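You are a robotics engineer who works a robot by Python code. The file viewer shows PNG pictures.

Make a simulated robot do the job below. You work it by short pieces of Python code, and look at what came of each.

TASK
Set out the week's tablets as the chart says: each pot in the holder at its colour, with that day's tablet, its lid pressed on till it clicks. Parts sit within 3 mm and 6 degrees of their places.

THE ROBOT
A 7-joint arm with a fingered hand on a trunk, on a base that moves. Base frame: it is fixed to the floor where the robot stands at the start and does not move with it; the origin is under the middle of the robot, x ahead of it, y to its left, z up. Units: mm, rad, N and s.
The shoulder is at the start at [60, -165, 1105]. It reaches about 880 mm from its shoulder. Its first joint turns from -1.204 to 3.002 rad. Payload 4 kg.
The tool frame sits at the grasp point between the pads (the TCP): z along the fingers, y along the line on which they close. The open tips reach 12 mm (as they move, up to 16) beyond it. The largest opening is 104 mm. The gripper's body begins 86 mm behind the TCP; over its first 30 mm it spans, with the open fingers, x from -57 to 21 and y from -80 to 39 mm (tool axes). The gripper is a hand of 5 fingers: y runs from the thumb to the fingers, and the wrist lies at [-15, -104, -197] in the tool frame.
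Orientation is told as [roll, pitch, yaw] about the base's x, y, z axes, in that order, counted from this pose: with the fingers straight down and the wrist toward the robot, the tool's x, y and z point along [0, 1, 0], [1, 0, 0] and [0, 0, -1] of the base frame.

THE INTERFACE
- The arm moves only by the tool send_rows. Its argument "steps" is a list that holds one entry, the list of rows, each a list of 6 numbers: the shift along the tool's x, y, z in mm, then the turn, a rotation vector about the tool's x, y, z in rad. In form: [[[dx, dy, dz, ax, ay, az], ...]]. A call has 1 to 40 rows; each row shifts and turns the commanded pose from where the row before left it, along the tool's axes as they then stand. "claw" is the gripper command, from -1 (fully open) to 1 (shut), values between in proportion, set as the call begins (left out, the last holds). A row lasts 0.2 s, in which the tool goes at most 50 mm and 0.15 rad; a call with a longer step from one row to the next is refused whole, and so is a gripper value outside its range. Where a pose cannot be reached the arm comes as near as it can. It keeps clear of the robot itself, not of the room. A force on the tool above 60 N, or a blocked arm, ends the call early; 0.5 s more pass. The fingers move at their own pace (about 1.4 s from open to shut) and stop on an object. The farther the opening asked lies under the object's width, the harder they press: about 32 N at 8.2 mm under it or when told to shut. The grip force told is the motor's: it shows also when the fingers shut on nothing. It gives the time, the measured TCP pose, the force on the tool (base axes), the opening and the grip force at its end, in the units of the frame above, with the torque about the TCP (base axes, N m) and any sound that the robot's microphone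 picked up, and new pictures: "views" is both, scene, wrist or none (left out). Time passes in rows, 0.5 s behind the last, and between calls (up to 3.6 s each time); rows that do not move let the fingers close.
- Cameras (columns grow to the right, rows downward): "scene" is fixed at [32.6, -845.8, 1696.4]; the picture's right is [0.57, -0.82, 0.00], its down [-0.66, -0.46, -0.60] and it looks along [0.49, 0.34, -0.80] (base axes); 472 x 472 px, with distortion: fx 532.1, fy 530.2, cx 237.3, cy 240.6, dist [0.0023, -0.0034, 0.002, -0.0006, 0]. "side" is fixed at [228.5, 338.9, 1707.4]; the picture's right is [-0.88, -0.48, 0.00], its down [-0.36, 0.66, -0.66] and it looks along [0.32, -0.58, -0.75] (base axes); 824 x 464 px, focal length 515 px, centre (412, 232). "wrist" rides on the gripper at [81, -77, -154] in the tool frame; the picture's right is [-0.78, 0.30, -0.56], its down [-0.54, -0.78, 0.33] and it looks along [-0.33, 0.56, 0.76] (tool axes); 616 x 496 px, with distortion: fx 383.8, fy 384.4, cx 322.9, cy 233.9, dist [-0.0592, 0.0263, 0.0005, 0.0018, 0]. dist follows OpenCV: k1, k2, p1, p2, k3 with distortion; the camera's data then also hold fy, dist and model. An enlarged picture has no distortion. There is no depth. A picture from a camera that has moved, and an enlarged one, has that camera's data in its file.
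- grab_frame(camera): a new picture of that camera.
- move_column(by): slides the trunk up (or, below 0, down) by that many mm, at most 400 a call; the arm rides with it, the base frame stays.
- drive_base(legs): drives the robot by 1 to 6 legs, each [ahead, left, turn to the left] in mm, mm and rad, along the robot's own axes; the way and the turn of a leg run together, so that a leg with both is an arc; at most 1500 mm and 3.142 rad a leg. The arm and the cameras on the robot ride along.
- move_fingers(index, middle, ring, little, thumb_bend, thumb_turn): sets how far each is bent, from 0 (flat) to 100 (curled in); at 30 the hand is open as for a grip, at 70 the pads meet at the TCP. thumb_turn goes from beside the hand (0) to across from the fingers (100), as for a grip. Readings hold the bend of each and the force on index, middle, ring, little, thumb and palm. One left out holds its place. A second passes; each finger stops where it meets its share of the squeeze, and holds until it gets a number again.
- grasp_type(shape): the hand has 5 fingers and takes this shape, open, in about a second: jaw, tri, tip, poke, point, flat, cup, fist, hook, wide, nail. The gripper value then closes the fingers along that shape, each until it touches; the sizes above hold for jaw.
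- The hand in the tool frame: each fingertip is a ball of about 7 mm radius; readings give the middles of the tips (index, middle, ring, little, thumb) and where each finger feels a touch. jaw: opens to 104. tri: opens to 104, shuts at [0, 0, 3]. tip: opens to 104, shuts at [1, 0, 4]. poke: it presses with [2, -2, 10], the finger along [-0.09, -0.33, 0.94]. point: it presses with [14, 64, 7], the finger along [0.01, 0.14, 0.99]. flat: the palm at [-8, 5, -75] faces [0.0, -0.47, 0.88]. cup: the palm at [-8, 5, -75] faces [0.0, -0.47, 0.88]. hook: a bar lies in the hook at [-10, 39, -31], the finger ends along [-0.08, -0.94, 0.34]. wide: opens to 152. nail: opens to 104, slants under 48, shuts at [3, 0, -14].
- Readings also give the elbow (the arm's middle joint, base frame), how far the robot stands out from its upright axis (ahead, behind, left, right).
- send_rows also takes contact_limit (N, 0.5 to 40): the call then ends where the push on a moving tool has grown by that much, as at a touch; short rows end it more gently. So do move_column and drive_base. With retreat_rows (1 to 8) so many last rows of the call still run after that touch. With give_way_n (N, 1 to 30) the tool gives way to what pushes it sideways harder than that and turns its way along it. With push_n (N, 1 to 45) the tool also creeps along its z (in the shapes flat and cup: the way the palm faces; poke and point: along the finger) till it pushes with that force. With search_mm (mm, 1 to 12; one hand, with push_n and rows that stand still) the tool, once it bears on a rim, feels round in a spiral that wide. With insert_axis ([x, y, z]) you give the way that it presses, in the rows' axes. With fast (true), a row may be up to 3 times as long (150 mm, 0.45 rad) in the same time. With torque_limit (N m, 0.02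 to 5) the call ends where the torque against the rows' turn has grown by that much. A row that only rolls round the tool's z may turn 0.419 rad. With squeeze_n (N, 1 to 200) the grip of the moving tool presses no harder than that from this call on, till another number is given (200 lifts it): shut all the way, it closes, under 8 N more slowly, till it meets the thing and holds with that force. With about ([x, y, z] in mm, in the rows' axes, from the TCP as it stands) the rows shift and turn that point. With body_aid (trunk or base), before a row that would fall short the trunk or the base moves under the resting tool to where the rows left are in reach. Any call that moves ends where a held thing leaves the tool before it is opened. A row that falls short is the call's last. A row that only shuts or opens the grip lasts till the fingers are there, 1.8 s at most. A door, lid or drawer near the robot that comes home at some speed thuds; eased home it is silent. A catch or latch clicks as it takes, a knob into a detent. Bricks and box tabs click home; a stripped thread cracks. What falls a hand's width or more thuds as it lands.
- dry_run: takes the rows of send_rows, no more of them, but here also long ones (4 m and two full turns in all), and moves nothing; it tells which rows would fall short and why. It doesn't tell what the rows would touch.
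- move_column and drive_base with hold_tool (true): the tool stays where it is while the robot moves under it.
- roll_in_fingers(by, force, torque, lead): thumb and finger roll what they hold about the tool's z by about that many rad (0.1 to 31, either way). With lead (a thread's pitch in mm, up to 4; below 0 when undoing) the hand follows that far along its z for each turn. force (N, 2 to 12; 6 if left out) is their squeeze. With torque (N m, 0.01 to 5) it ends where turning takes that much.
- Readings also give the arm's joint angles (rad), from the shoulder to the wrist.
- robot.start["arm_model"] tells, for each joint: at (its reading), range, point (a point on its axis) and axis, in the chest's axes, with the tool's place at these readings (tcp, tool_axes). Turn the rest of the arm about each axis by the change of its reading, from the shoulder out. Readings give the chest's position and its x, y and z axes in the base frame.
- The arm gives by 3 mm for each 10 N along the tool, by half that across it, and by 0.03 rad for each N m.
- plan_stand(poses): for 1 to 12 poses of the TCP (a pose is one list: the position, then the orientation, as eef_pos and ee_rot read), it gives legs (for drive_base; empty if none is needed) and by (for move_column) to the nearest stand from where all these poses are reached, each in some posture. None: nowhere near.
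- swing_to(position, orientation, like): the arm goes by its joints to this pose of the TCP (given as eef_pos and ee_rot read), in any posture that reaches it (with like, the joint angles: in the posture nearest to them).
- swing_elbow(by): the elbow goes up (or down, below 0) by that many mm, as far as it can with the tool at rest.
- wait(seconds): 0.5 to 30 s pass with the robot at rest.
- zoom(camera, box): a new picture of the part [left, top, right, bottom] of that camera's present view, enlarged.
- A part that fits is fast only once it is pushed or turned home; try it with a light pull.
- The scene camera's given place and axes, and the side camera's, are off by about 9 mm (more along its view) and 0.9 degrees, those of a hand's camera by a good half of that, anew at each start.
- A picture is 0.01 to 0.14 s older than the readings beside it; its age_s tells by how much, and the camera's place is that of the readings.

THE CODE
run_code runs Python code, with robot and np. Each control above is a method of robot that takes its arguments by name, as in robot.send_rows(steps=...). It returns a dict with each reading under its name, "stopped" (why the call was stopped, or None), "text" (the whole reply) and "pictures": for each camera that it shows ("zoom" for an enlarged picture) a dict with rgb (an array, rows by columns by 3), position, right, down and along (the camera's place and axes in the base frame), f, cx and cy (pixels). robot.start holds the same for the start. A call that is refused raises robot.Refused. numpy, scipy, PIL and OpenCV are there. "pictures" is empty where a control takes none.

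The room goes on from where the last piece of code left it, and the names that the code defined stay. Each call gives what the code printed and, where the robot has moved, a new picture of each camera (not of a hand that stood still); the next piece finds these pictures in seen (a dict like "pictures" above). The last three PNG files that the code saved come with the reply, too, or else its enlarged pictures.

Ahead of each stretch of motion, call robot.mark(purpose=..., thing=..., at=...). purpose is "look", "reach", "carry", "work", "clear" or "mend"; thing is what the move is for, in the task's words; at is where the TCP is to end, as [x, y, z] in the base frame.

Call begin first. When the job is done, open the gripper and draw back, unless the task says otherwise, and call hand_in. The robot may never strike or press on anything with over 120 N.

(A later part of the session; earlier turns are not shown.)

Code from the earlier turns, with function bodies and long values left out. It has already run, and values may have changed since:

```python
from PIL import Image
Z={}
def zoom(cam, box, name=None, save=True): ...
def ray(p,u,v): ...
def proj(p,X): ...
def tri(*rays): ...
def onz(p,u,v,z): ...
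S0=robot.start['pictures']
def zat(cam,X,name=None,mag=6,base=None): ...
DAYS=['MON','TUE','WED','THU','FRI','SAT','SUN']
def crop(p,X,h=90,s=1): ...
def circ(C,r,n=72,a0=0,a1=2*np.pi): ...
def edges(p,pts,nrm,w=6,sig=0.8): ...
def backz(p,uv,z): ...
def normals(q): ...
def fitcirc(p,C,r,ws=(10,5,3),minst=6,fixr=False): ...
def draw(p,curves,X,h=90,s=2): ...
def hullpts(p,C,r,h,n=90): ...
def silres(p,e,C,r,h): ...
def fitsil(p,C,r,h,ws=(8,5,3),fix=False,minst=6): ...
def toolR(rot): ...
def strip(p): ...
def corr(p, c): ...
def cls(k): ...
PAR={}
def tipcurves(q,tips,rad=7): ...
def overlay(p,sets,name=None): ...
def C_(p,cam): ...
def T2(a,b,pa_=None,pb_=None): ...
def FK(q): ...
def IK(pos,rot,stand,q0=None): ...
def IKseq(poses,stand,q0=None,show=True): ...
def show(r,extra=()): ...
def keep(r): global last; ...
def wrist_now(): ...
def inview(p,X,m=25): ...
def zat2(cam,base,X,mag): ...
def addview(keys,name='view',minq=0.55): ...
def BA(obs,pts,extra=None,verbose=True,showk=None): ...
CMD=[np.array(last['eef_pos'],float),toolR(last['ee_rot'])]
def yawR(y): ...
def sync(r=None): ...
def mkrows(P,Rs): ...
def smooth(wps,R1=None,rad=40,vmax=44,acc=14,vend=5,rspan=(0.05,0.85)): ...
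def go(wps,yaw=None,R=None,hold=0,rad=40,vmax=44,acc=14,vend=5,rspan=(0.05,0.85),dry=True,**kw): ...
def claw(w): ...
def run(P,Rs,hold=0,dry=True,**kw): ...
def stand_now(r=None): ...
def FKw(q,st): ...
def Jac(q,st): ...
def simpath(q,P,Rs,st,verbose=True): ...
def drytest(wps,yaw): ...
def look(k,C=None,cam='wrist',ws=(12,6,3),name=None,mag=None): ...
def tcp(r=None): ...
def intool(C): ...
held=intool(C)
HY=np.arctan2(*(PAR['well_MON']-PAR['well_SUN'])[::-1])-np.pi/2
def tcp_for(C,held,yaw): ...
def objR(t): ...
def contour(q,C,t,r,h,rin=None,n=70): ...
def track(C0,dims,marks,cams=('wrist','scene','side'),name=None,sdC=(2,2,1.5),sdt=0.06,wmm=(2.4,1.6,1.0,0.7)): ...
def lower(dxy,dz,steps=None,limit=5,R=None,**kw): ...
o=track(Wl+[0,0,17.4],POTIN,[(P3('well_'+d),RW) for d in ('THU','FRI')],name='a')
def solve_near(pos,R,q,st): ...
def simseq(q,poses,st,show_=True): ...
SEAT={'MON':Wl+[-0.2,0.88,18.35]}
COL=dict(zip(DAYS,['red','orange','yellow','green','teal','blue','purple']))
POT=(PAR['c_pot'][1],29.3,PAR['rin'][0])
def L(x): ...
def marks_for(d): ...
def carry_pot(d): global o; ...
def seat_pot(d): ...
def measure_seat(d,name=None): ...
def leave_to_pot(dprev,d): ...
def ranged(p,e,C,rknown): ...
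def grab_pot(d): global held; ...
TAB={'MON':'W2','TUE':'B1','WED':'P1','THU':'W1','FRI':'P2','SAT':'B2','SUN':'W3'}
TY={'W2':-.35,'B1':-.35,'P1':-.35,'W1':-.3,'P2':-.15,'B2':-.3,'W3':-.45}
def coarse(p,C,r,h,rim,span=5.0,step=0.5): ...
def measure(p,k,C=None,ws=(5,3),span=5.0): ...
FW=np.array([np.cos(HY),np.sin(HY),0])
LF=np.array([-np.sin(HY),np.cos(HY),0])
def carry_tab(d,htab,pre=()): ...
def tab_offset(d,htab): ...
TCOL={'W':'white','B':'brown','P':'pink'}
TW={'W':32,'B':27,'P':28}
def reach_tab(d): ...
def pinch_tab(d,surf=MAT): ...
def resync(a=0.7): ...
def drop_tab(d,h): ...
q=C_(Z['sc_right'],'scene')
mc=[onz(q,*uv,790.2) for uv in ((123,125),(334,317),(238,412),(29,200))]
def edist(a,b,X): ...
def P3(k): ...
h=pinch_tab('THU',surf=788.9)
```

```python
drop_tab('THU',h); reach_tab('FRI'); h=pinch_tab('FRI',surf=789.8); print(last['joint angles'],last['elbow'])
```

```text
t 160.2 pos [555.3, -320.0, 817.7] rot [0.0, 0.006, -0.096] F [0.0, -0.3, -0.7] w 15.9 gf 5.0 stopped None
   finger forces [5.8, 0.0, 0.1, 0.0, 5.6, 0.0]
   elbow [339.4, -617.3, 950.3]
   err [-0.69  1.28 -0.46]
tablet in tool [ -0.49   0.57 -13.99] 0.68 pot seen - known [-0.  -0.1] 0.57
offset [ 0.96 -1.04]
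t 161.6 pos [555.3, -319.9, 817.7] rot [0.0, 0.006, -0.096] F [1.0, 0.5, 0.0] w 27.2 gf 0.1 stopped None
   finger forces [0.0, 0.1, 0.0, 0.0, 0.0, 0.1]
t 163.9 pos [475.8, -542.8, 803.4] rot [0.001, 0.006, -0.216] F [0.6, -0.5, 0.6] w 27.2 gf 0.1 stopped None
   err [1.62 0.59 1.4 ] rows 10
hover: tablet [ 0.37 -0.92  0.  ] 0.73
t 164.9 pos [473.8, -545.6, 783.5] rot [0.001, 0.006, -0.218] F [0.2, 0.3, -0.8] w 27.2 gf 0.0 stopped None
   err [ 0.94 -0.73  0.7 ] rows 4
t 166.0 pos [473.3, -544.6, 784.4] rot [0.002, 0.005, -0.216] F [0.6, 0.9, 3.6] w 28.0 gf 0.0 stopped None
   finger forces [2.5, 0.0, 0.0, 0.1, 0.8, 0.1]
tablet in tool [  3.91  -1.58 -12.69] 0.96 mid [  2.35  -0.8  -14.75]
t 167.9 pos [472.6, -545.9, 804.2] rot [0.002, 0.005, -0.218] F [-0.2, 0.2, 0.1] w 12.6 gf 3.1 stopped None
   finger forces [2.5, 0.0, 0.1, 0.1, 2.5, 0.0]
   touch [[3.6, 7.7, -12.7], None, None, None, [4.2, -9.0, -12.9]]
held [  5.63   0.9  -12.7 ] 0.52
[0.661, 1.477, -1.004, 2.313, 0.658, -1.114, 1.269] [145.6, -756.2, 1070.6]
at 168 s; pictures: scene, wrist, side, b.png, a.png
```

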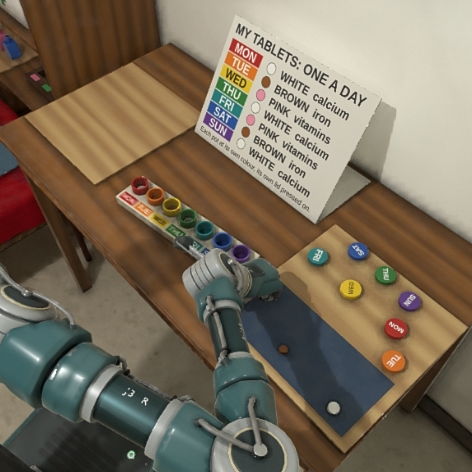

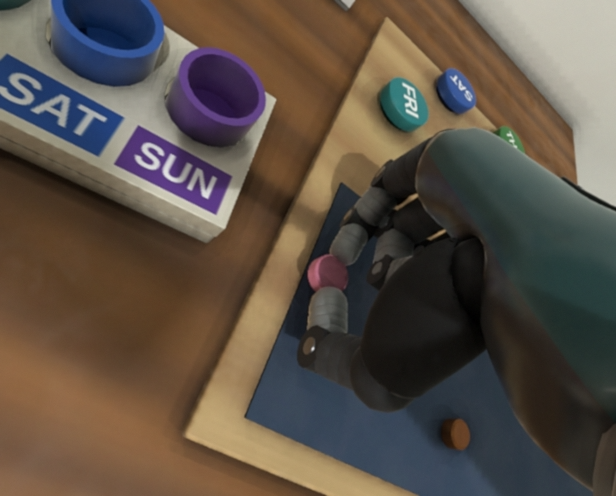

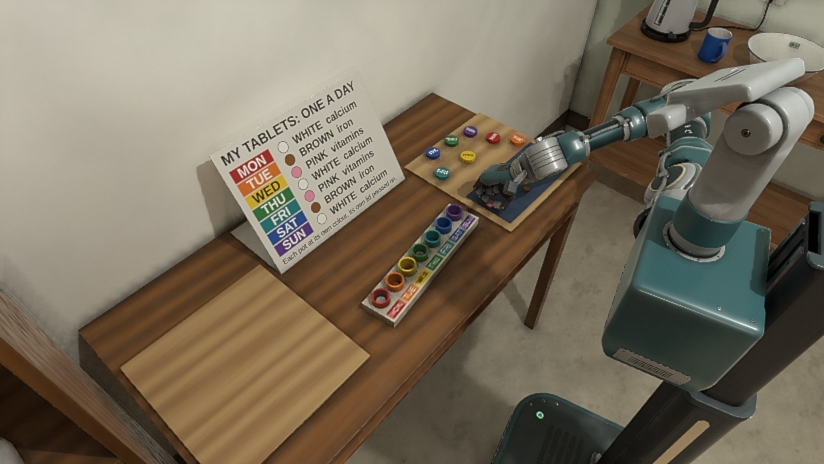

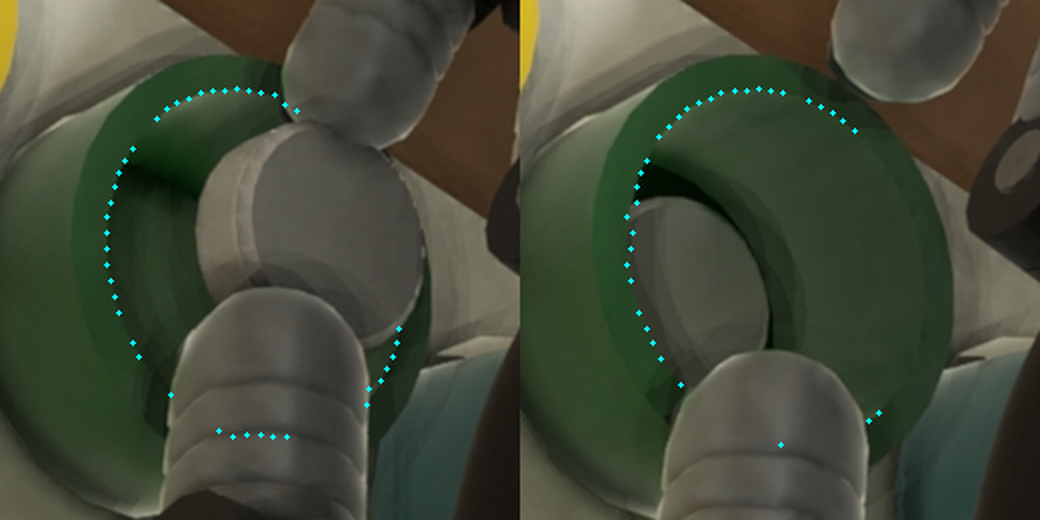

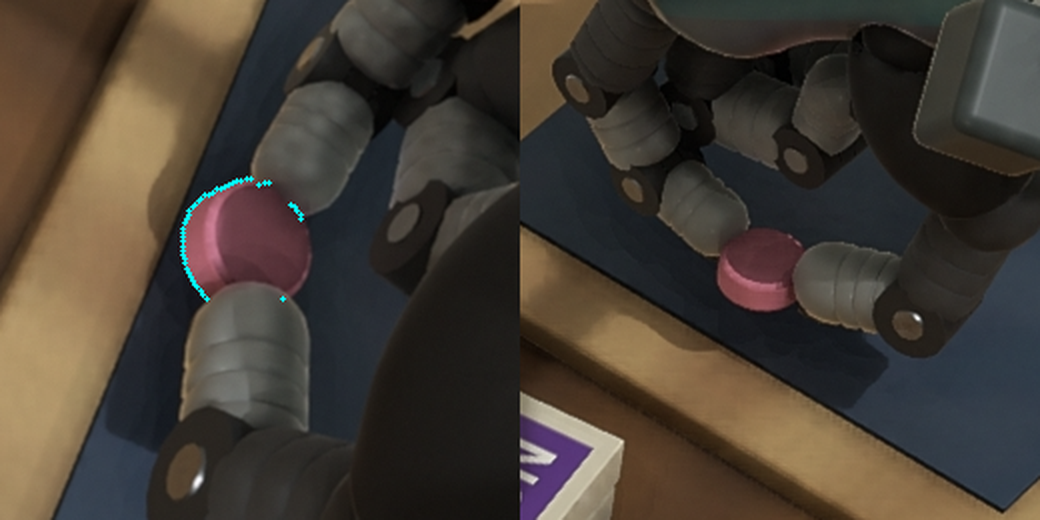

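```python
drop_tab('FRI',np.array([5.6,-0.5,-13.5])); reach_tab('SAT'); h=pinch_tab('SAT'); print(last['joint angles'],last['elbow'])
```

```text
t 170.4 pos [549.2, -374.5, 817.9] rot [0.002, 0.005, -0.099] F [0.1, 0.0, 0.7] w 13.3 gf 3.1 stopped None
   finger forces [3.3, 0.1, 0.0, 0.0, 3.2, 0.0]
   elbow [301.9, -657.5, 959.1]
   err [-0.22 -0.19 -0.15]
tablet in tool [  6.01  -0.83 -13.5 ] 0.76 pot seen - known [-0.81 -0.81] 0.56
offset [0.88 2.59]
tablet in tool [  4.83  -2.33 -13.49] 0.73 pot seen - known [-1.63 -0.39] 0.72
offset [0.89 0.14]
t 172.6 pos [550.2, -375.2, 817.2] rot [0.002, 0.005, -0.099] F [0.7, -0.6, -0.5] w 26.6 gf 0.0 stopped None
   finger forces [0.0, 0.1, 0.0, 0.0, 0.0, 0.1]
t 175.2 pos [420.4, -654.6, 802.2] rot [0.002, 0.006, -0.244] F [-0.3, -1.2, 0.5] w 26.6 gf 0.1 stopped None
   err [ 1.37 -0.43  0.2 ] rows 11
hover: tablet [0.   0.88 0.  ] 0.86
t 176.2 pos [417.9, -654.1, 784.0] rot [0.002, 0.006, -0.244] F [0.1, -0.5, 0.6] w 26.6 gf 0.0 stopped None
   err [ 0.3 -1.3  0.4] rows 4
t 177.3 pos [419.0, -653.8, 782.4] rot [0.002, 0.002, -0.246] F [0.4, -0.9, 4.1] w 27.4 gf 0.0 stopped None
   finger forces [3.5, 0.0, 0.0, 0.1, 0.3, 0.0]
tablet in tool [  1.52  -0.77 -15.66] 0.91 mid [  2.    -0.55 -14.2 ]
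t 179.2 pos [417.6, -653.2, 804.4] rot [0.001, 0.005, -0.246] F [-0.1, 0.5, -1.1] w 12.3 gf 3.3 stopped None
   finger forces [3.1, 0.0, 0.0, 0.1, 3.1, 0.0]
   touch [[2.0, 7.5, -14.0], None, None, None, [1.4, -8.1, -15.0]]
held [  1.41   0.2  -15.66] 0.66
[0.625, 1.873, -1.171, 2.26, 0.689, -0.644, 1.251] [65.7, -751.7, 1176.6]
at 179 s; pictures: scene, wrist, side, b.png, a.png
```

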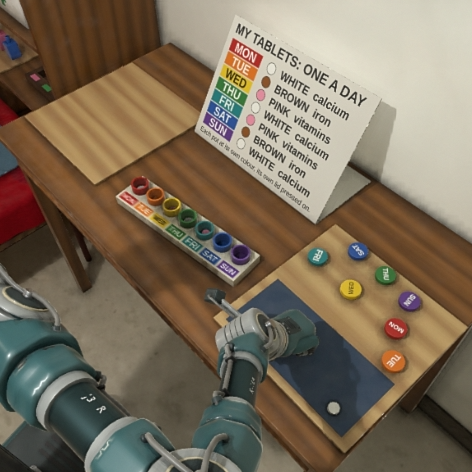

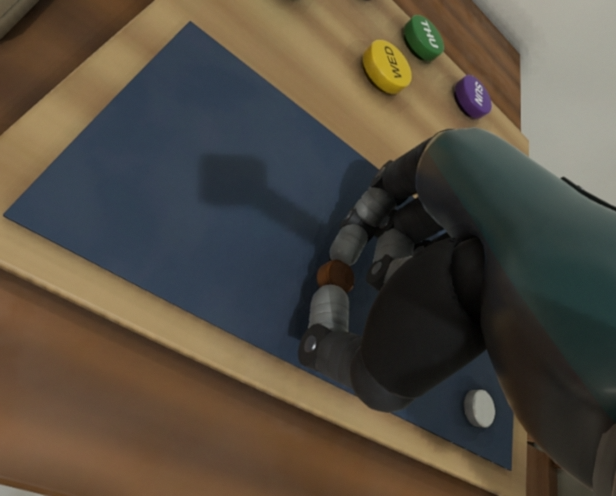

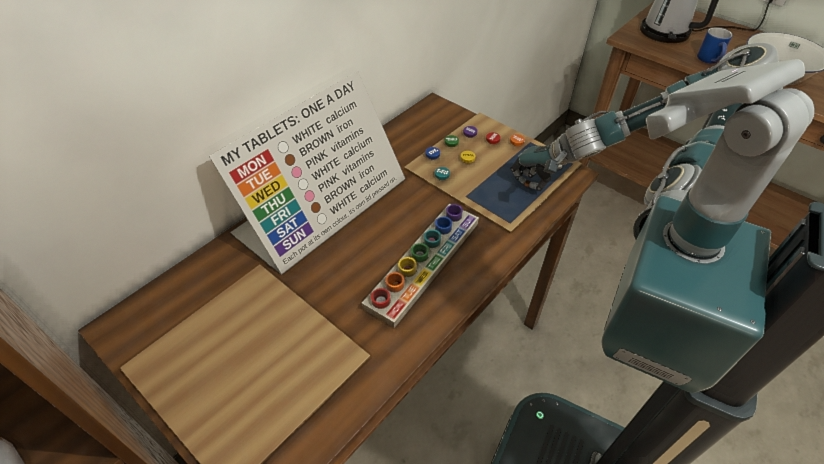

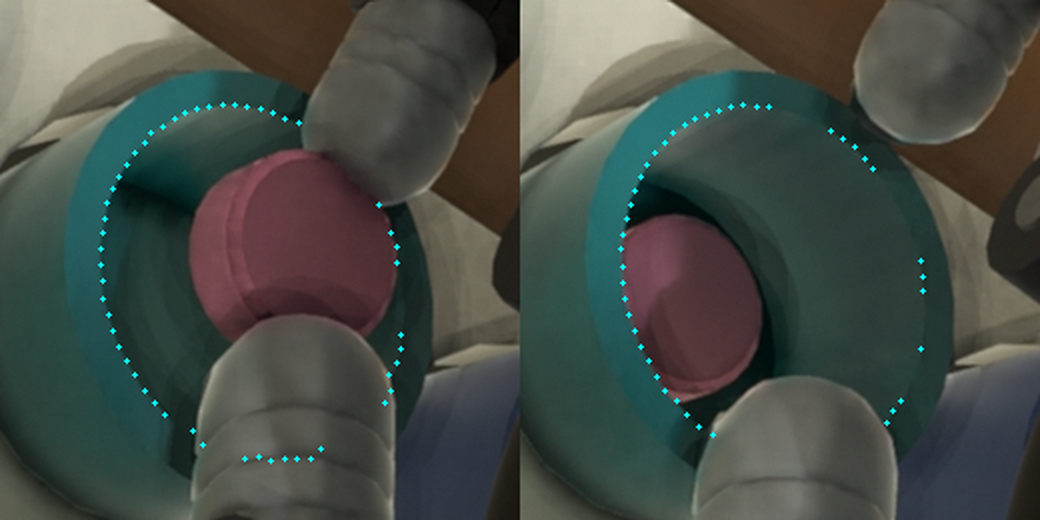

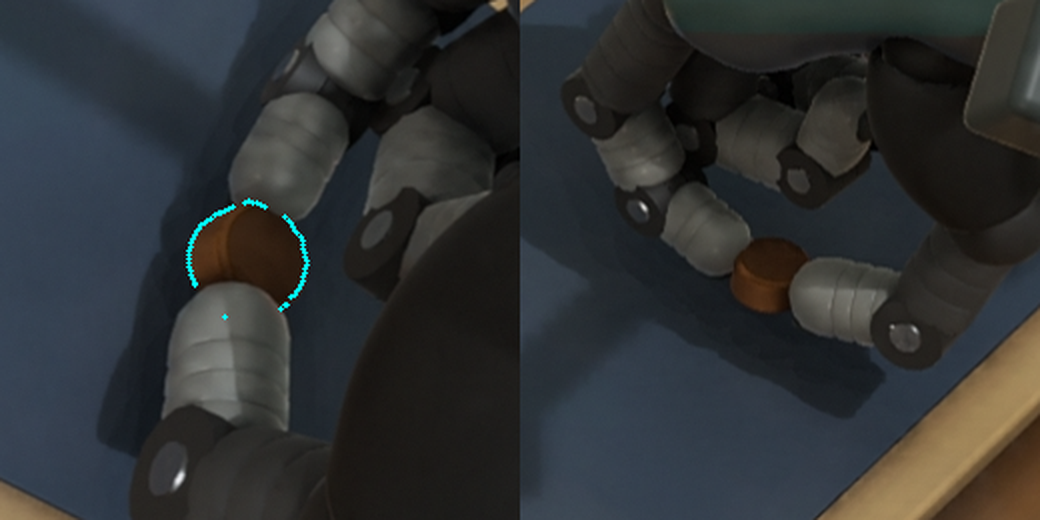

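```python
drop_tab('SAT',h); TY['W3']=-0.7
simseq(np.array(last['joint angles']),[('W3',P3('tab_W3'),-0.7)],stand_now())
reach_tab('SUN'); h=pinch_tab('SUN'); print(last['joint angles'],last['elbow'])
```

```text
t 182.1 pos [545.8, -420.3, 816.1] rot [0.005, 0.001, -0.09] F [0.0, -0.6, 0.4] w 12.1 gf 2.8 stopped None
   finger forces [3.0, 0.0, 0.1, 0.0, 3.0, 0.0]
   elbow [262.1, -689.0, 972.7]
   err [ 0.82  1.78 -1.95]
tablet in tool [ -0.03  -0.05 -15.67] 0.74 pot seen - known [ 0.21 -0.75] 0.61
offset [0.87 0.48]
t 183.6 pos [545.8, -420.3, 816.3] rot [0.005, 0.001, -0.09] F [-0.5, -0.1, -0.6] w 31.5 gf 0.1 stopped None
   finger forces [0.1, 0.1, 0.0, 0.0, 0.0, 0.0]
W3 [ 0.53  2.   -1.25  2.07  0.64 -0.56  1.61] mar 0.22 4 dq 0.08 elb [  52. -734. 1213.] err 0.0
t 186.8 pos [375.0, -785.3, 803.2] rot [-0.004, 0.006, -0.692] F [0.4, -0.3, -0.1] w 31.5 gf 0.0 stopped None
   err [-0.06 -1.36  1.2 ] rows 14
hover: tablet [-1.11 -1.23  0.  ] 0.88
t 187.8 pos [374.5, -787.1, 783.9] rot [-0.001, 0.005, -0.694] F [0.4, 0.2, -0.1] w 31.7 gf 0.1 stopped None
   err [ 0.58 -3.29  0.8 ] rows 4
t 188.9 pos [374.7, -785.9, 782.4] rot [-0.003, 0.002, -0.69] F [0.1, 0.2, 3.4] w 32.1 gf 0.1 stopped None
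   finger forces [3.7, 0.1, 0.0, 0.1, 0.0, 0.0]
tablet in tool [  4.12  -3.55 -14.29] 0.98 mid [  1.65  -0.8  -14.7 ]
t 191.8 pos [374.6, -785.9, 802.7] rot [-0.003, 0.005, -0.692] F [-0.2, -0.1, 0.2] w 15.4 gf 3.5 stopped None
   finger forces [3.0, 0.0, 0.1, 0.0, 2.8, 0.0]
   touch [[4.0, 9.5, -14.8], None, None, None, [4.7, -10.4, -13.3]]
held [  6.26  -1.23 -14.3 ] 0.76
[0.609, 2.007, -1.278, 2.077, 0.721, -0.59, 1.501] [42.4, -736.3, 1208.9]
at 192 s; pictures: scene, wrist, side, b.png, a.png
```

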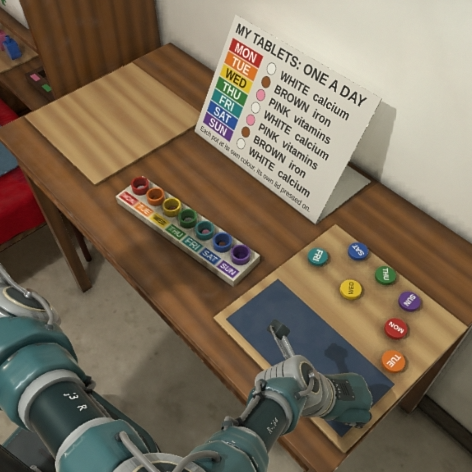

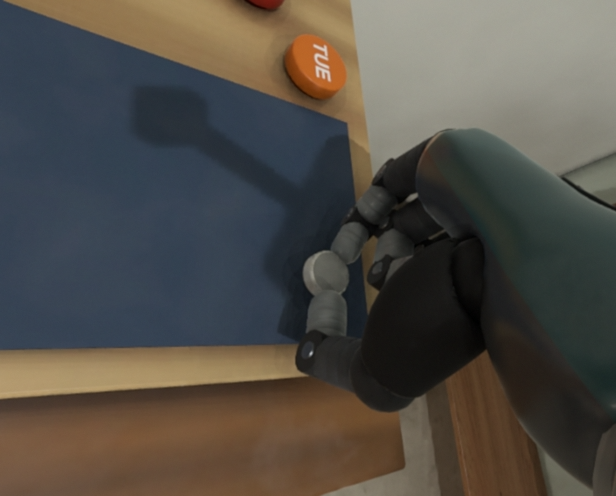

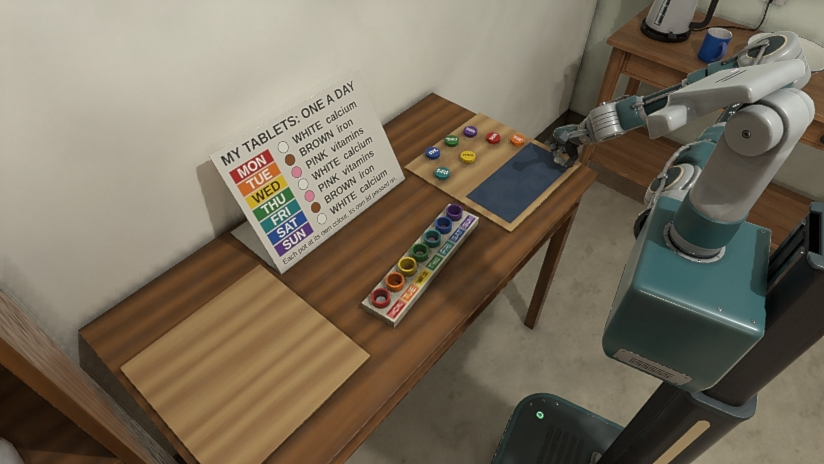

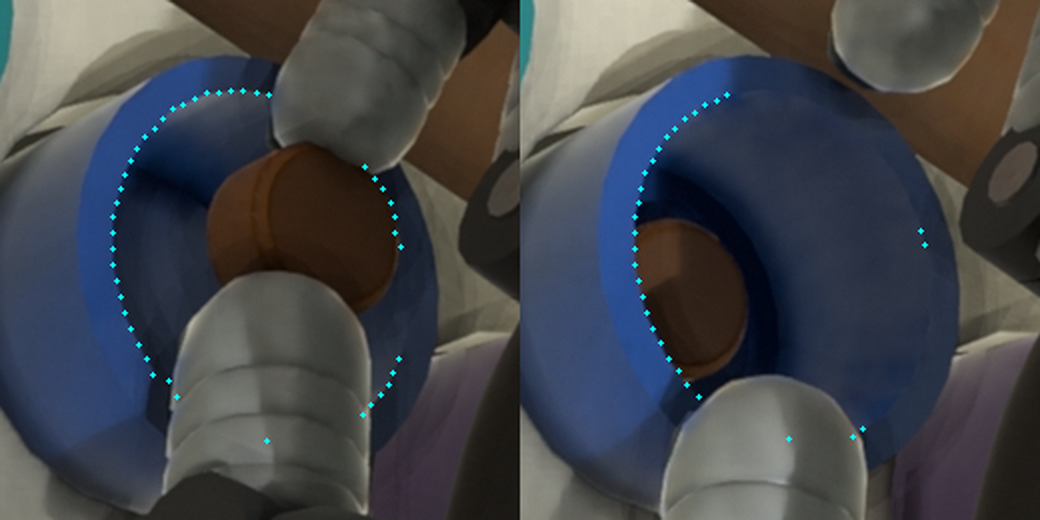

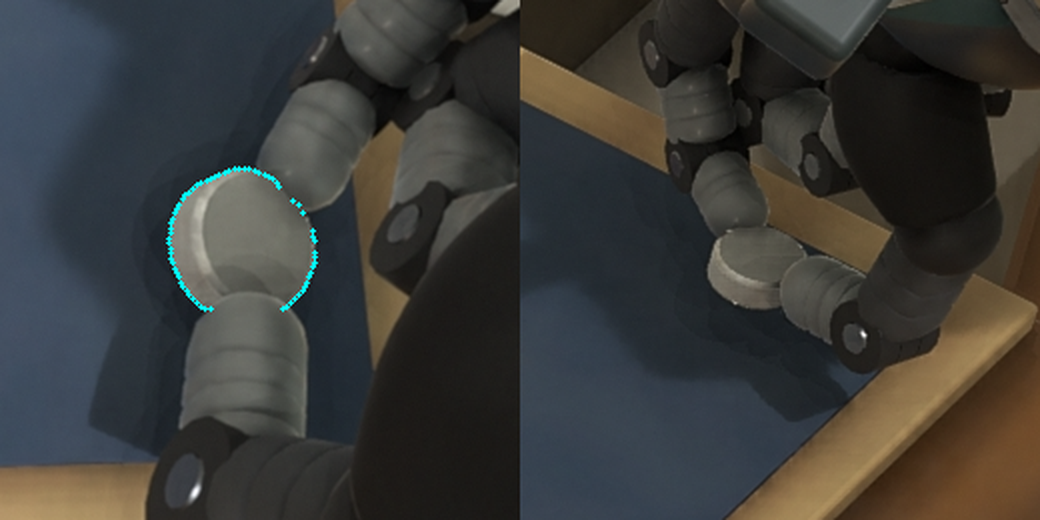

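```python
drop_tab('SUN',np.array([9.4,-1.2,-14.3]))
```

```text
t 195.7 pos [537.5, -475.1, 818.9] rot [0.002, 0.002, -0.096] F [0.9, 1.1, 0.7] w 15.3 gf 2.8 stopped None
   finger forces [2.7, 0.0, 0.0, 0.1, 2.6, 0.0]
   elbow [218.8, -717.3, 992.9]
   err [-3.26  0.67  0.88]
tablet in tool [  6.35  -0.55 -14.3 ] 0.77 pot seen - known [-0.12 -0.07] 0.61
offset [-2.43  1.1 ]
tablet in tool [  6.45   0.08 -14.3 ] 0.73 pot seen - known [0.1  0.06] 0.53
offset [ 0.91 -0.03]
t 197.9 pos [540.2, -476.2, 818.2] rot [0.002, 0.002, -0.096] F [0.7, -0.3, -0.2] w 27.0 gf 0.1 stopped None
   finger forces [0.0, 0.0, 0.0, 0.0, 0.0, 0.1]
at 198 s; pictures: scene, wrist, side, b.png
```

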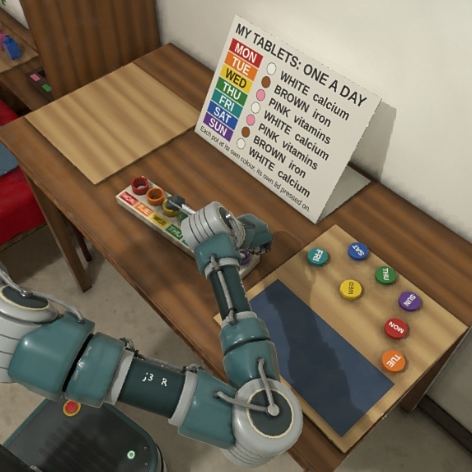

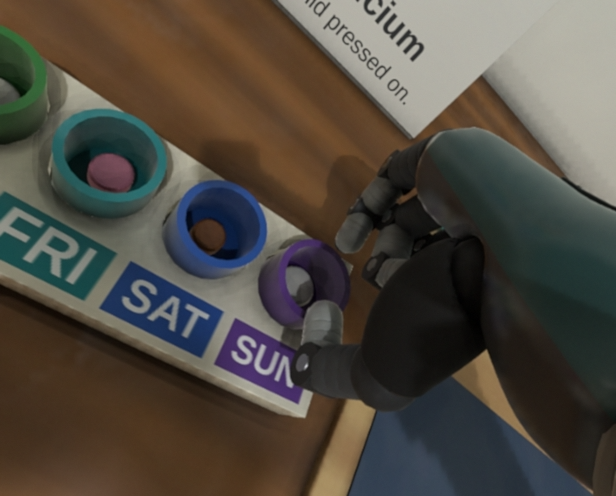

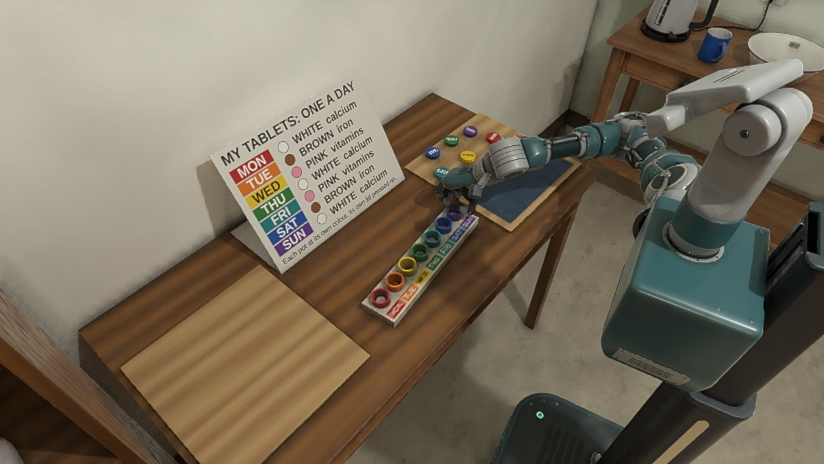

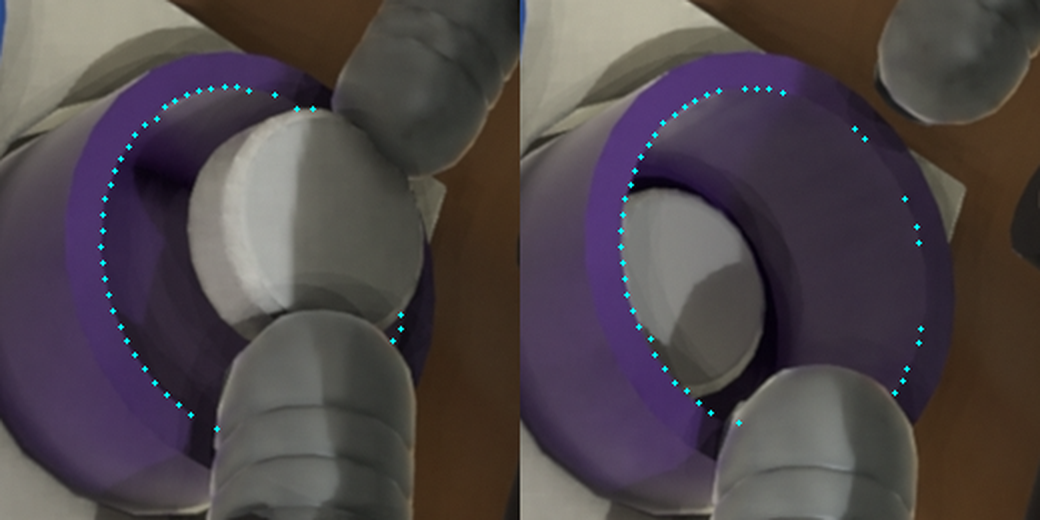

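```python
LORD=DAYS[::-1]
def lidclear(d,yaw,others):
    R=yawR(yaw); X=P3('lid_'+d); c=99
    for t,rr in (([9,39,0],9),([-9,39,0],9),([0,-40,0],10),([0,-46,0],9),([9,45,0],8),([-9,45,0],8)):
        for x in others: c=min(c,np.linalg.norm((X+R@np.array(t)-P3('lid_'+x))[:2])-20.3-rr)
    return round(c)
for i,d in enumerate(LORD): print(d,P3('lid_'+d).round(0),[(y,lidclear(d,y,LORD[i+1:])) for y in (-.9,-.7,-.5,-.3,-.1,.1)])
LY={'SUN':-.6,'SAT':-.3,'FRI':-.2,'THU':-.15,'WED':-.25,'TUE':-.4,'MON':-.35}
X=P3('lid_SUN'); LZ=802.6
robot.mark(purpose='reach',thing='purple lid (SUN)',at=L(np.r_[X[:2],LZ]))
r=go([np.r_[CMD[0][:2],856],np.r_[X[:2],856]],yaw=LY['SUN'],rad=28,rspan=(.1,.9))
r=keep(robot.grasp_type(shape='tri')); show(r)
addview(['lid_'+d for d in DAYS])
for d in DAYS: measure_seat(d)
ims=[draw(q,[],SEAT[d]-[0,0,8],h=90,s=1) for cam in ('side','scene') for d in DAYS for q in [C_(zat2(cam,S0[cam],SEAT[d],6),cam)]]
M=Image.new('RGB',(7*180,360)); [M.paste(im,(180*(i%7),180*(i//7))) for i,im in enumerate(ims)]; M.save('b.png')
```

```text
SUN [ 643. -799.  803.] [(-0.9, 26), (-0.7, 19), (-0.5, 10), (-0.3, 2), (-0.1, -4), (0.1, -6)]
SAT [ 695. -661.  803.] [(-0.9, 11), (-0.7, 11), (-0.5, 15), (-0.3, 22), (-0.1, 29), (0.1, 24)]
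FRI [ 635. -599.  803.] [(-0.9, 46), (-0.7, 54), (-0.5, 62), (-0.3, 70), (-0.1, 68), (0.1, 60)]
THU [ 672. -734.  803.] [(-0.9, 11), (-0.7, 6), (-0.5, 5), (-0.3, 8), (-0.1, 14), (0.1, 22)]
WED [ 603. -693.  803.] [(-0.9, 57), (-0.7, 65), (-0.5, 73), (-0.3, 81), (-0.1, 84), (0.1, 76)]
TUE [ 510. -828.  803.] [(-0.9, 30), (-0.7, 22), (-0.5, 14), (-0.3, 6), (-0.1, -1), (0.1, -6)]
MON [ 574. -803.  803.] [(-0.9, 99), (-0.7, 99), (-0.5, 99), (-0.3, 99), (-0.1, 99), (0.1, 99)]
t 200.8 pos [643.6, -797.8, 855.7] rot [0.001, 0.004, -0.594] F [0.3, 0.3, -0.2] w 27.0 gf 0.0 stopped None
   err [ 0.28  1.19 -0.3 ] rows 12
t 201.7 pos [643.7, -797.3, 855.4] rot [0.0, 0.004, -0.594] F [0.2, 0.3, -0.1] w 93.1 gf 0.0 stopped None
lid_MON [-0.01 -0.22] 0.59
lid_TUE not in view
lid_WED [ 0.16 -0.28] 0.98
lid_THU [ 0.15 -0.45] 0.64
lid_FRI not in view
lid_SAT not in view
lid_SUN [-0.02 -0.36] 0.91
MON seat [-0.25  0.84 18.38] [0.0, 0.0] [('scene', np.float64(0.99)), ('side', np.float64(0.97))]
TUE seat [-0.67 -0.3  18.34] [0.0, 0.0] [('scene', np.float64(1.0)), ('side', np.float64(1.0))]
WED seat [ 0.86 -0.33 18.22] [0.0, 0.0] [('scene', np.float64(1.0)), ('side', np.float64(1.0))]
THU seat [ 0.43  0.25 18.24] [0.0, 0.0] [('scene', np.float64(0.92)), ('side', np.float64(0.94))]
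FRI seat [-0.7  -0.79 18.13] [0.0, 0.0] [('scene', np.float64(0.96)), ('side', np.float64(1.0))]
SAT seat [-0.13 -0.91 18.16] [0.0, 0.0] [('scene', np.float64(1.0)), ('side', np.float64(1.0))]
SUN seat [ 0.12 -0.77 18.12] [0.0, 0.0] [('scene', np.float64(0.92)), ('side', np.float64(0.97))]
at 211 s; pictures: scene, wrist, side, view.png, b.png
```

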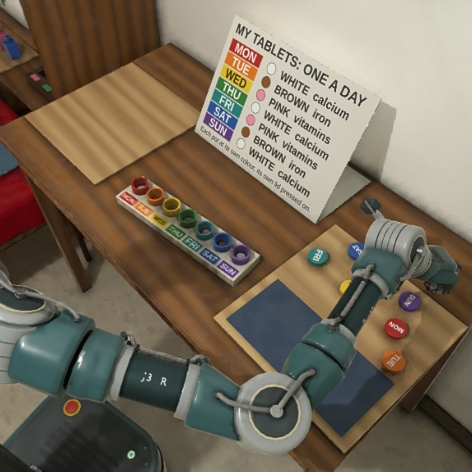

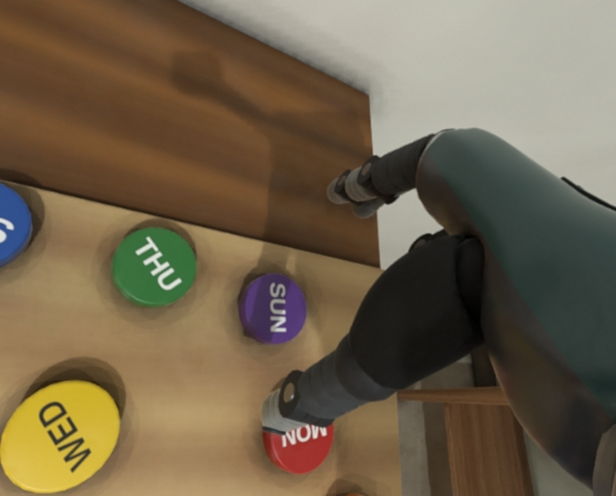

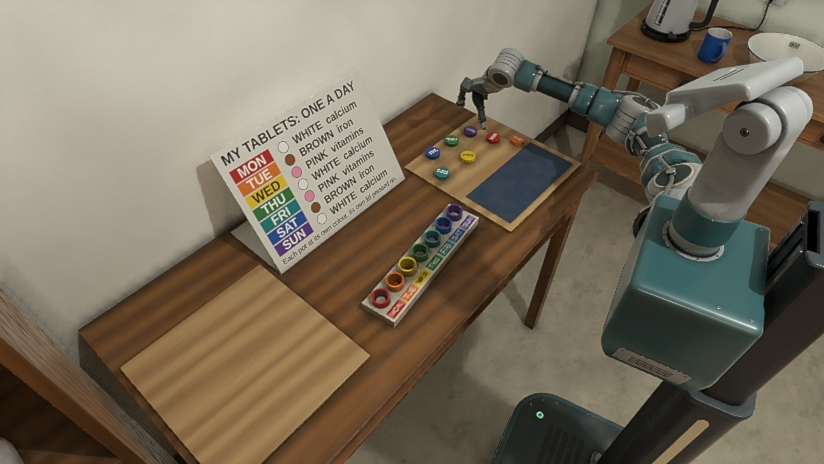

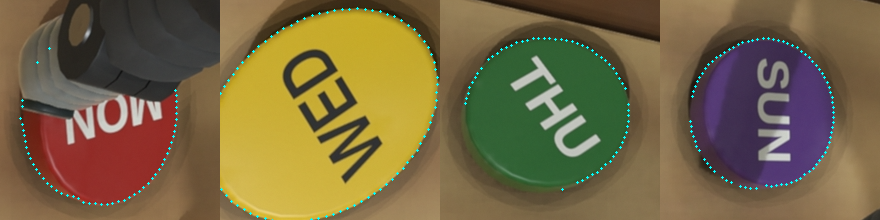

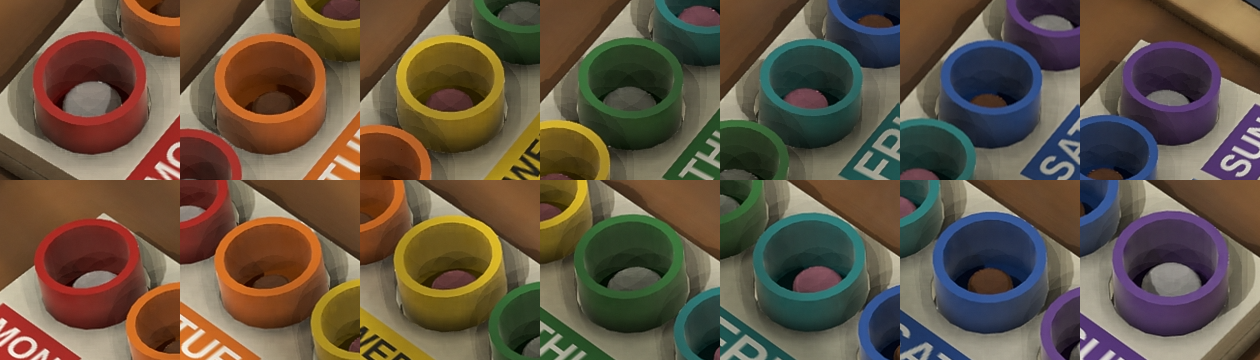

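```python
LY={'SUN':-.7,'SAT':-.2,'FRI':-.2,'THU':0.05,'WED':-.25,'TUE':-.7,'MON':-.35}
LID=(PAR['c_lid'][1],PAR['c_lid'][2],None)
def grab_lid(d,sq=16):
    global held
    k='lid_'+d; X=P3(k)
    C,ql,im,_=look(k); print('hover: lid',C-X,round(ql,2))
    if ql<0.55 or np.linalg.norm(C-X)>4: im.save('a.png'); raise RuntimeError('lid not where expected')
    p,R=tcp(); dxy=(C-p)[:2]-(R@np.array([0,-0.8,0]))[:2]
    T=np.r_[CMD[0][:2]+dxy,LZ+0.6*(CMD[0][2]-p[2])]
    r=go([T+[0,0,11],T],rad=6,acc=6,vend=2.5,contact_limit=None) if False else go([T+[0,0,11],T],rad=6,acc=6,vend=2.5)
    r=run([],[],hold=1,dry=False,claw=1,squeeze_n=sq); show(r,['finger forces','touch'])
    p,R=tcp(); o=track(np.r_[C[:2],X[2]],LID,[],name='a',sdC=(2,2,.6),sdt=0.03); held=intool(o['top']); print('held',held,np.degrees(o['tilt']),o['info'])
    if not(26<r['gripper_width']<37): raise RuntimeError('grip unclear')
d='SUN'; X=P3('lid_'+d); resync(0.5)
r=go([np.r_[X[:2],824]],yaw=LY[d],acc=7,vmax=14,claw=claw(58))
grab_lid(d)
```

```text
t 214.7 pos [643.7, -799.4, 824.5] rot [-0.002, 0.006, -0.693] F [0.7, 0.0, -0.5] w 57.8 gf 0.0 stopped None
   err [ 0.38 -0.41  0.5 ] rows 4
hover: lid [-1.2   0.92  0.  ] 0.82
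t 215.8 pos [643.9, -799.3, 801.4] rot [-0.002, 0.004, -0.692] F [0.7, 0.6, -0.5] w 57.3 gf 0.1 stopped None
   err [ 1.55 -1.12 -0.9 ] rows 4
t 217.7 pos [643.3, -797.6, 801.4] rot [-0.002, 0.004, -0.692] F [0.4, -0.8, 0.0] w 32.2 gf 15.8 stopped None
   finger forces [7.2, 6.7, 0.0, 0.0, 13.7, 0.1]
   touch [[8.2, 18.0, 4.4], [-8.7, 17.8, 4.0], None, None, [0.6, -19.6, 3.4]]
held [-0.91  1.83 -1.94] [0.1  0.44] [('wrist', 'obj', 0.74), ('scene', 'obj', 0.39), ('side', 'obj', 0.5)]
at 218 s; pictures: scene, wrist, side, a.png
```

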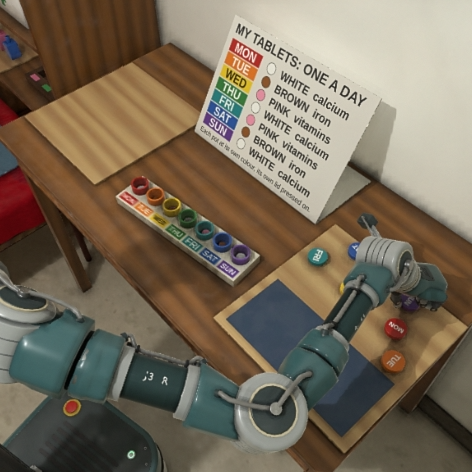

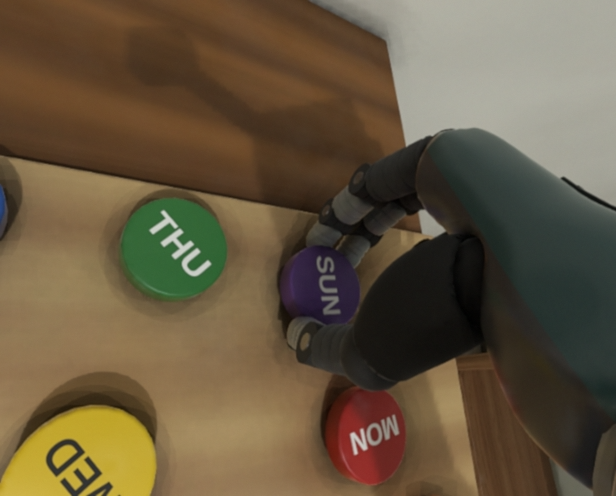

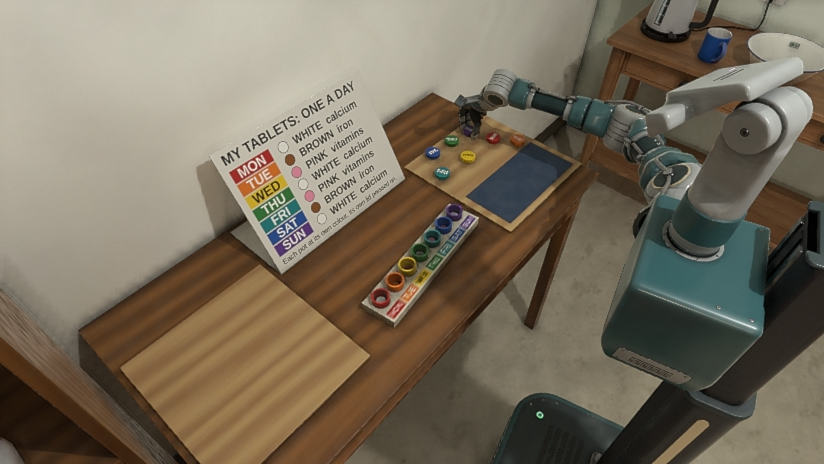

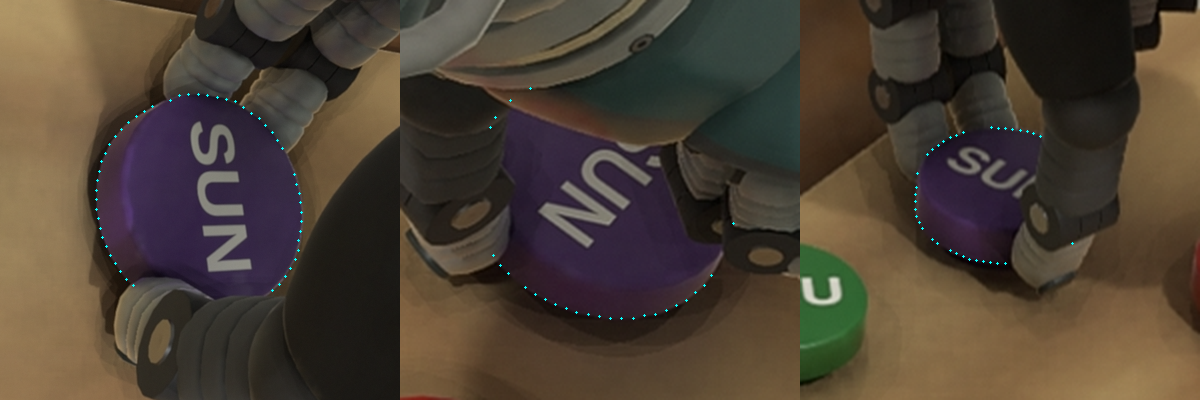

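```python
LH=14.3
def lid_marks(d):
    i=DAYS.index(d); return [(SEAT[x],POT[2]) for x in DAYS[max(0,i-2):i]]
def lid_track(d,name='b',C0=None):
    global o
    p_,R_=tcp(); o=track(p_+R_@held if C0 is None else C0,LID,lid_marks(d),name=name,sdt=0.035)
    ax=objR(o['tilt'])[:,2]; o['plug']=o['top']-ax*LH
    print(o['info']); print('plug - rim',o['plug']-SEAT[d],'tilt deg',np.degrees(o['tilt']),'view',o['view'][:3],'sd',o['sd'][:3],np.degrees(o['sd'][3:5]))
def carry_lid(d):
    resync(0.6); hh=held.copy(); hh[1]=0.5*(hh[1]-0.6); hh[0]*=0.7
    T=tcp_for(SEAT[d]+[0,0,LH+6],hh,HY)
    robot.mark(purpose='carry',thing='%s lid (%s)'%(COL[d],d),at=L(T-[0,0,10]))
    r=go([np.r_[CMD[0][:2],862],np.r_[T[:2],866],T],yaw=HY,rad=[32,20],rspan=(.12,.8)); print(r['finger forces'],r['elbow'])
    p_,R_=tcp(); lid_track(d,C0=p_+R_@hh)
carry_lid('SUN')
```

```text
t 220.8 pos [540.0, -468.3, 842.4] rot [0.001, 0.003, -0.092] F [-0.3, 0.0, -0.4] w 32.6 gf 16.2 stopped None
   err [0.42 0.78 1.82] rows 13
[7.4, 7.1, 0.1, 0.0, 14.3, 0.0] [231.3, -714.9, 987.7]
[('wrist', 'obj', 0.69), ('wrist', 'mark', 0.67), ('scene', 'obj', 0.31), ('side', 'obj', 0.59), ('wrist', 'mark', 1.0)]
plug - rim [0.38 0.1  6.26] tilt deg [-0.64  0.28] view [0.84 0.04 0.72] sd [0.14 0.11 0.17] [0.6  0.72]
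at 221 s; pictures: scene, wrist, side, b.png
```

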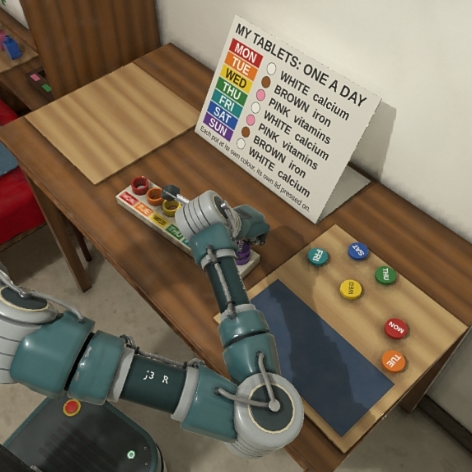

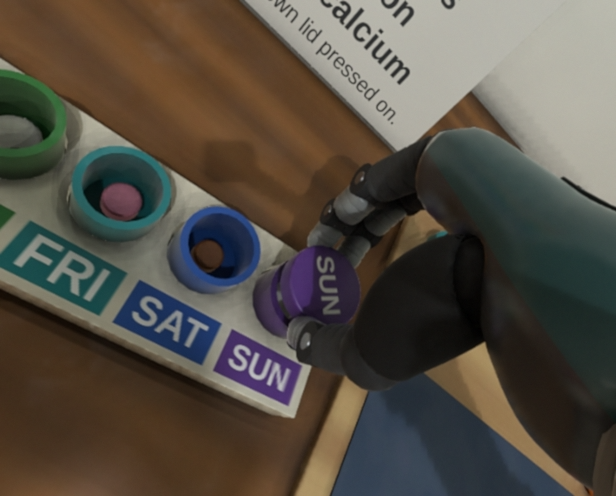

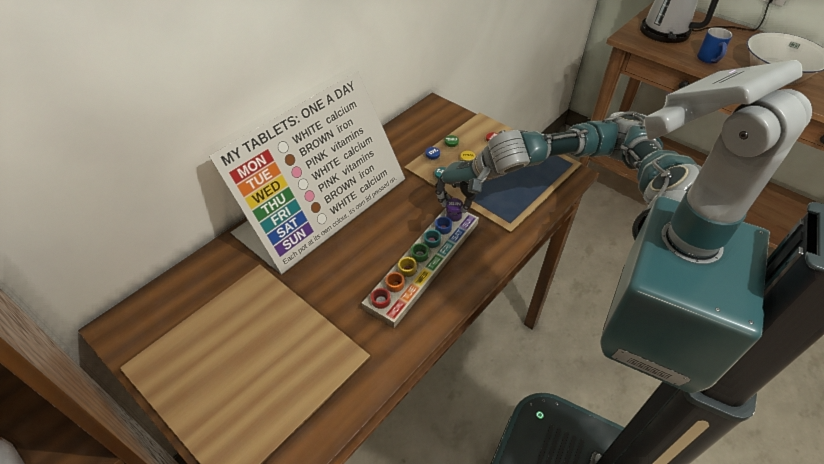

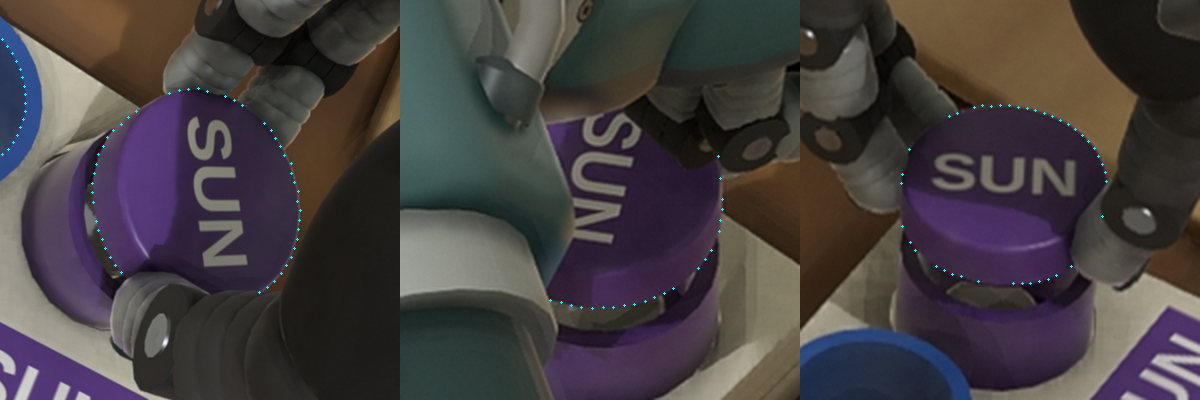

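```python
dd=SEAT[d]-o['plug']; z0=last['eef_pos'][2]; p0=CMD[0].copy()
dz=-dd[2]+4.3+0.6
P=[p0+np.r_[dd[:2],-z] for z in (1.5,4,6.2,8,9.6,dz)]
r=run(P,[CMD[1]]*len(P),contact_limit=6); print(r['text']); print('sunk',z0-r['eef_pos'][2],'of',dz)
lid_track(d); print('top - rim',o['top']-SEAT[d])
```

```text
clock: 222.7
eef_pos: [538.8, -469.1, 835.6]
ee_rot: [0.001, 0.004, -0.09]
ft_force: [-0.8, -0.3, 3.3]
wrist_torque: [-0.02, 0.08, -0.03]
gripper_width: 32.6
grip_force: 15.9
shape: tri
bend: [58.0, 58.0, 100.0, 100.0, 56.0, 100.0]
finger forces: [7.4, 7.8, 0.0, 0.0, 15.6, 0.0]
fingertips: [[8.0, 21.0, 4.5], [-8.9, 22.4, 3.7], [-24.7, -4.6, -65.3], [-37.5, -4.1, -70.7], [0.1, -24.6, 4.1]]
touch: [[6.7, 17.9, 3.8], [-8.7, 18.0, 4.2], -, -, [2.3, -19.8, 3.0]]
joint angles: [0.747, 1.108, -0.845, 2.194, 0.724, -1.393, 1.03]
elbow: [230.8, -715.9, 989.0]
joints allow a turn about the tool's z of: [1.92, -3.84]
trunk travel left (down, up): [-597.0, 313.0]
robot x, y, heading: [47.6, -255.7, 0.004]
stands out: [552.0, 240.0, 240.0, 543.0]
chest position: [47.8, -257.6, 1100.7]
chest axes: [[1.0, 0.0024, -0.0015], [-0.0024, 1.0, 0.0031], [0.0015, -0.0031, 1.0]]
stopped in row 6: the force on the tool changed by as much as was asked; the commanded pose now lies on the row's line, as far along as the tool got
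sunk 6.7999999999999545 of 11.161966090589567
[('wrist', 'obj', 0.69), ('wrist', 'mark', 0.73), ('scene', 'obj', 0.33), ('side', 'obj', 0.64), ('wrist', 'mark', 1.0)]
plug - rim [-1.07 -1.02  0.  ] tilt deg [-2.83  1.72] view [-0.05 -0.1   0.73] sd [0.13 0.1  0.16] [0.57 0.74]
top - rim [-0.64 -0.31 14.28]
at 223 s; pictures: scene, wrist, side, b.png
```

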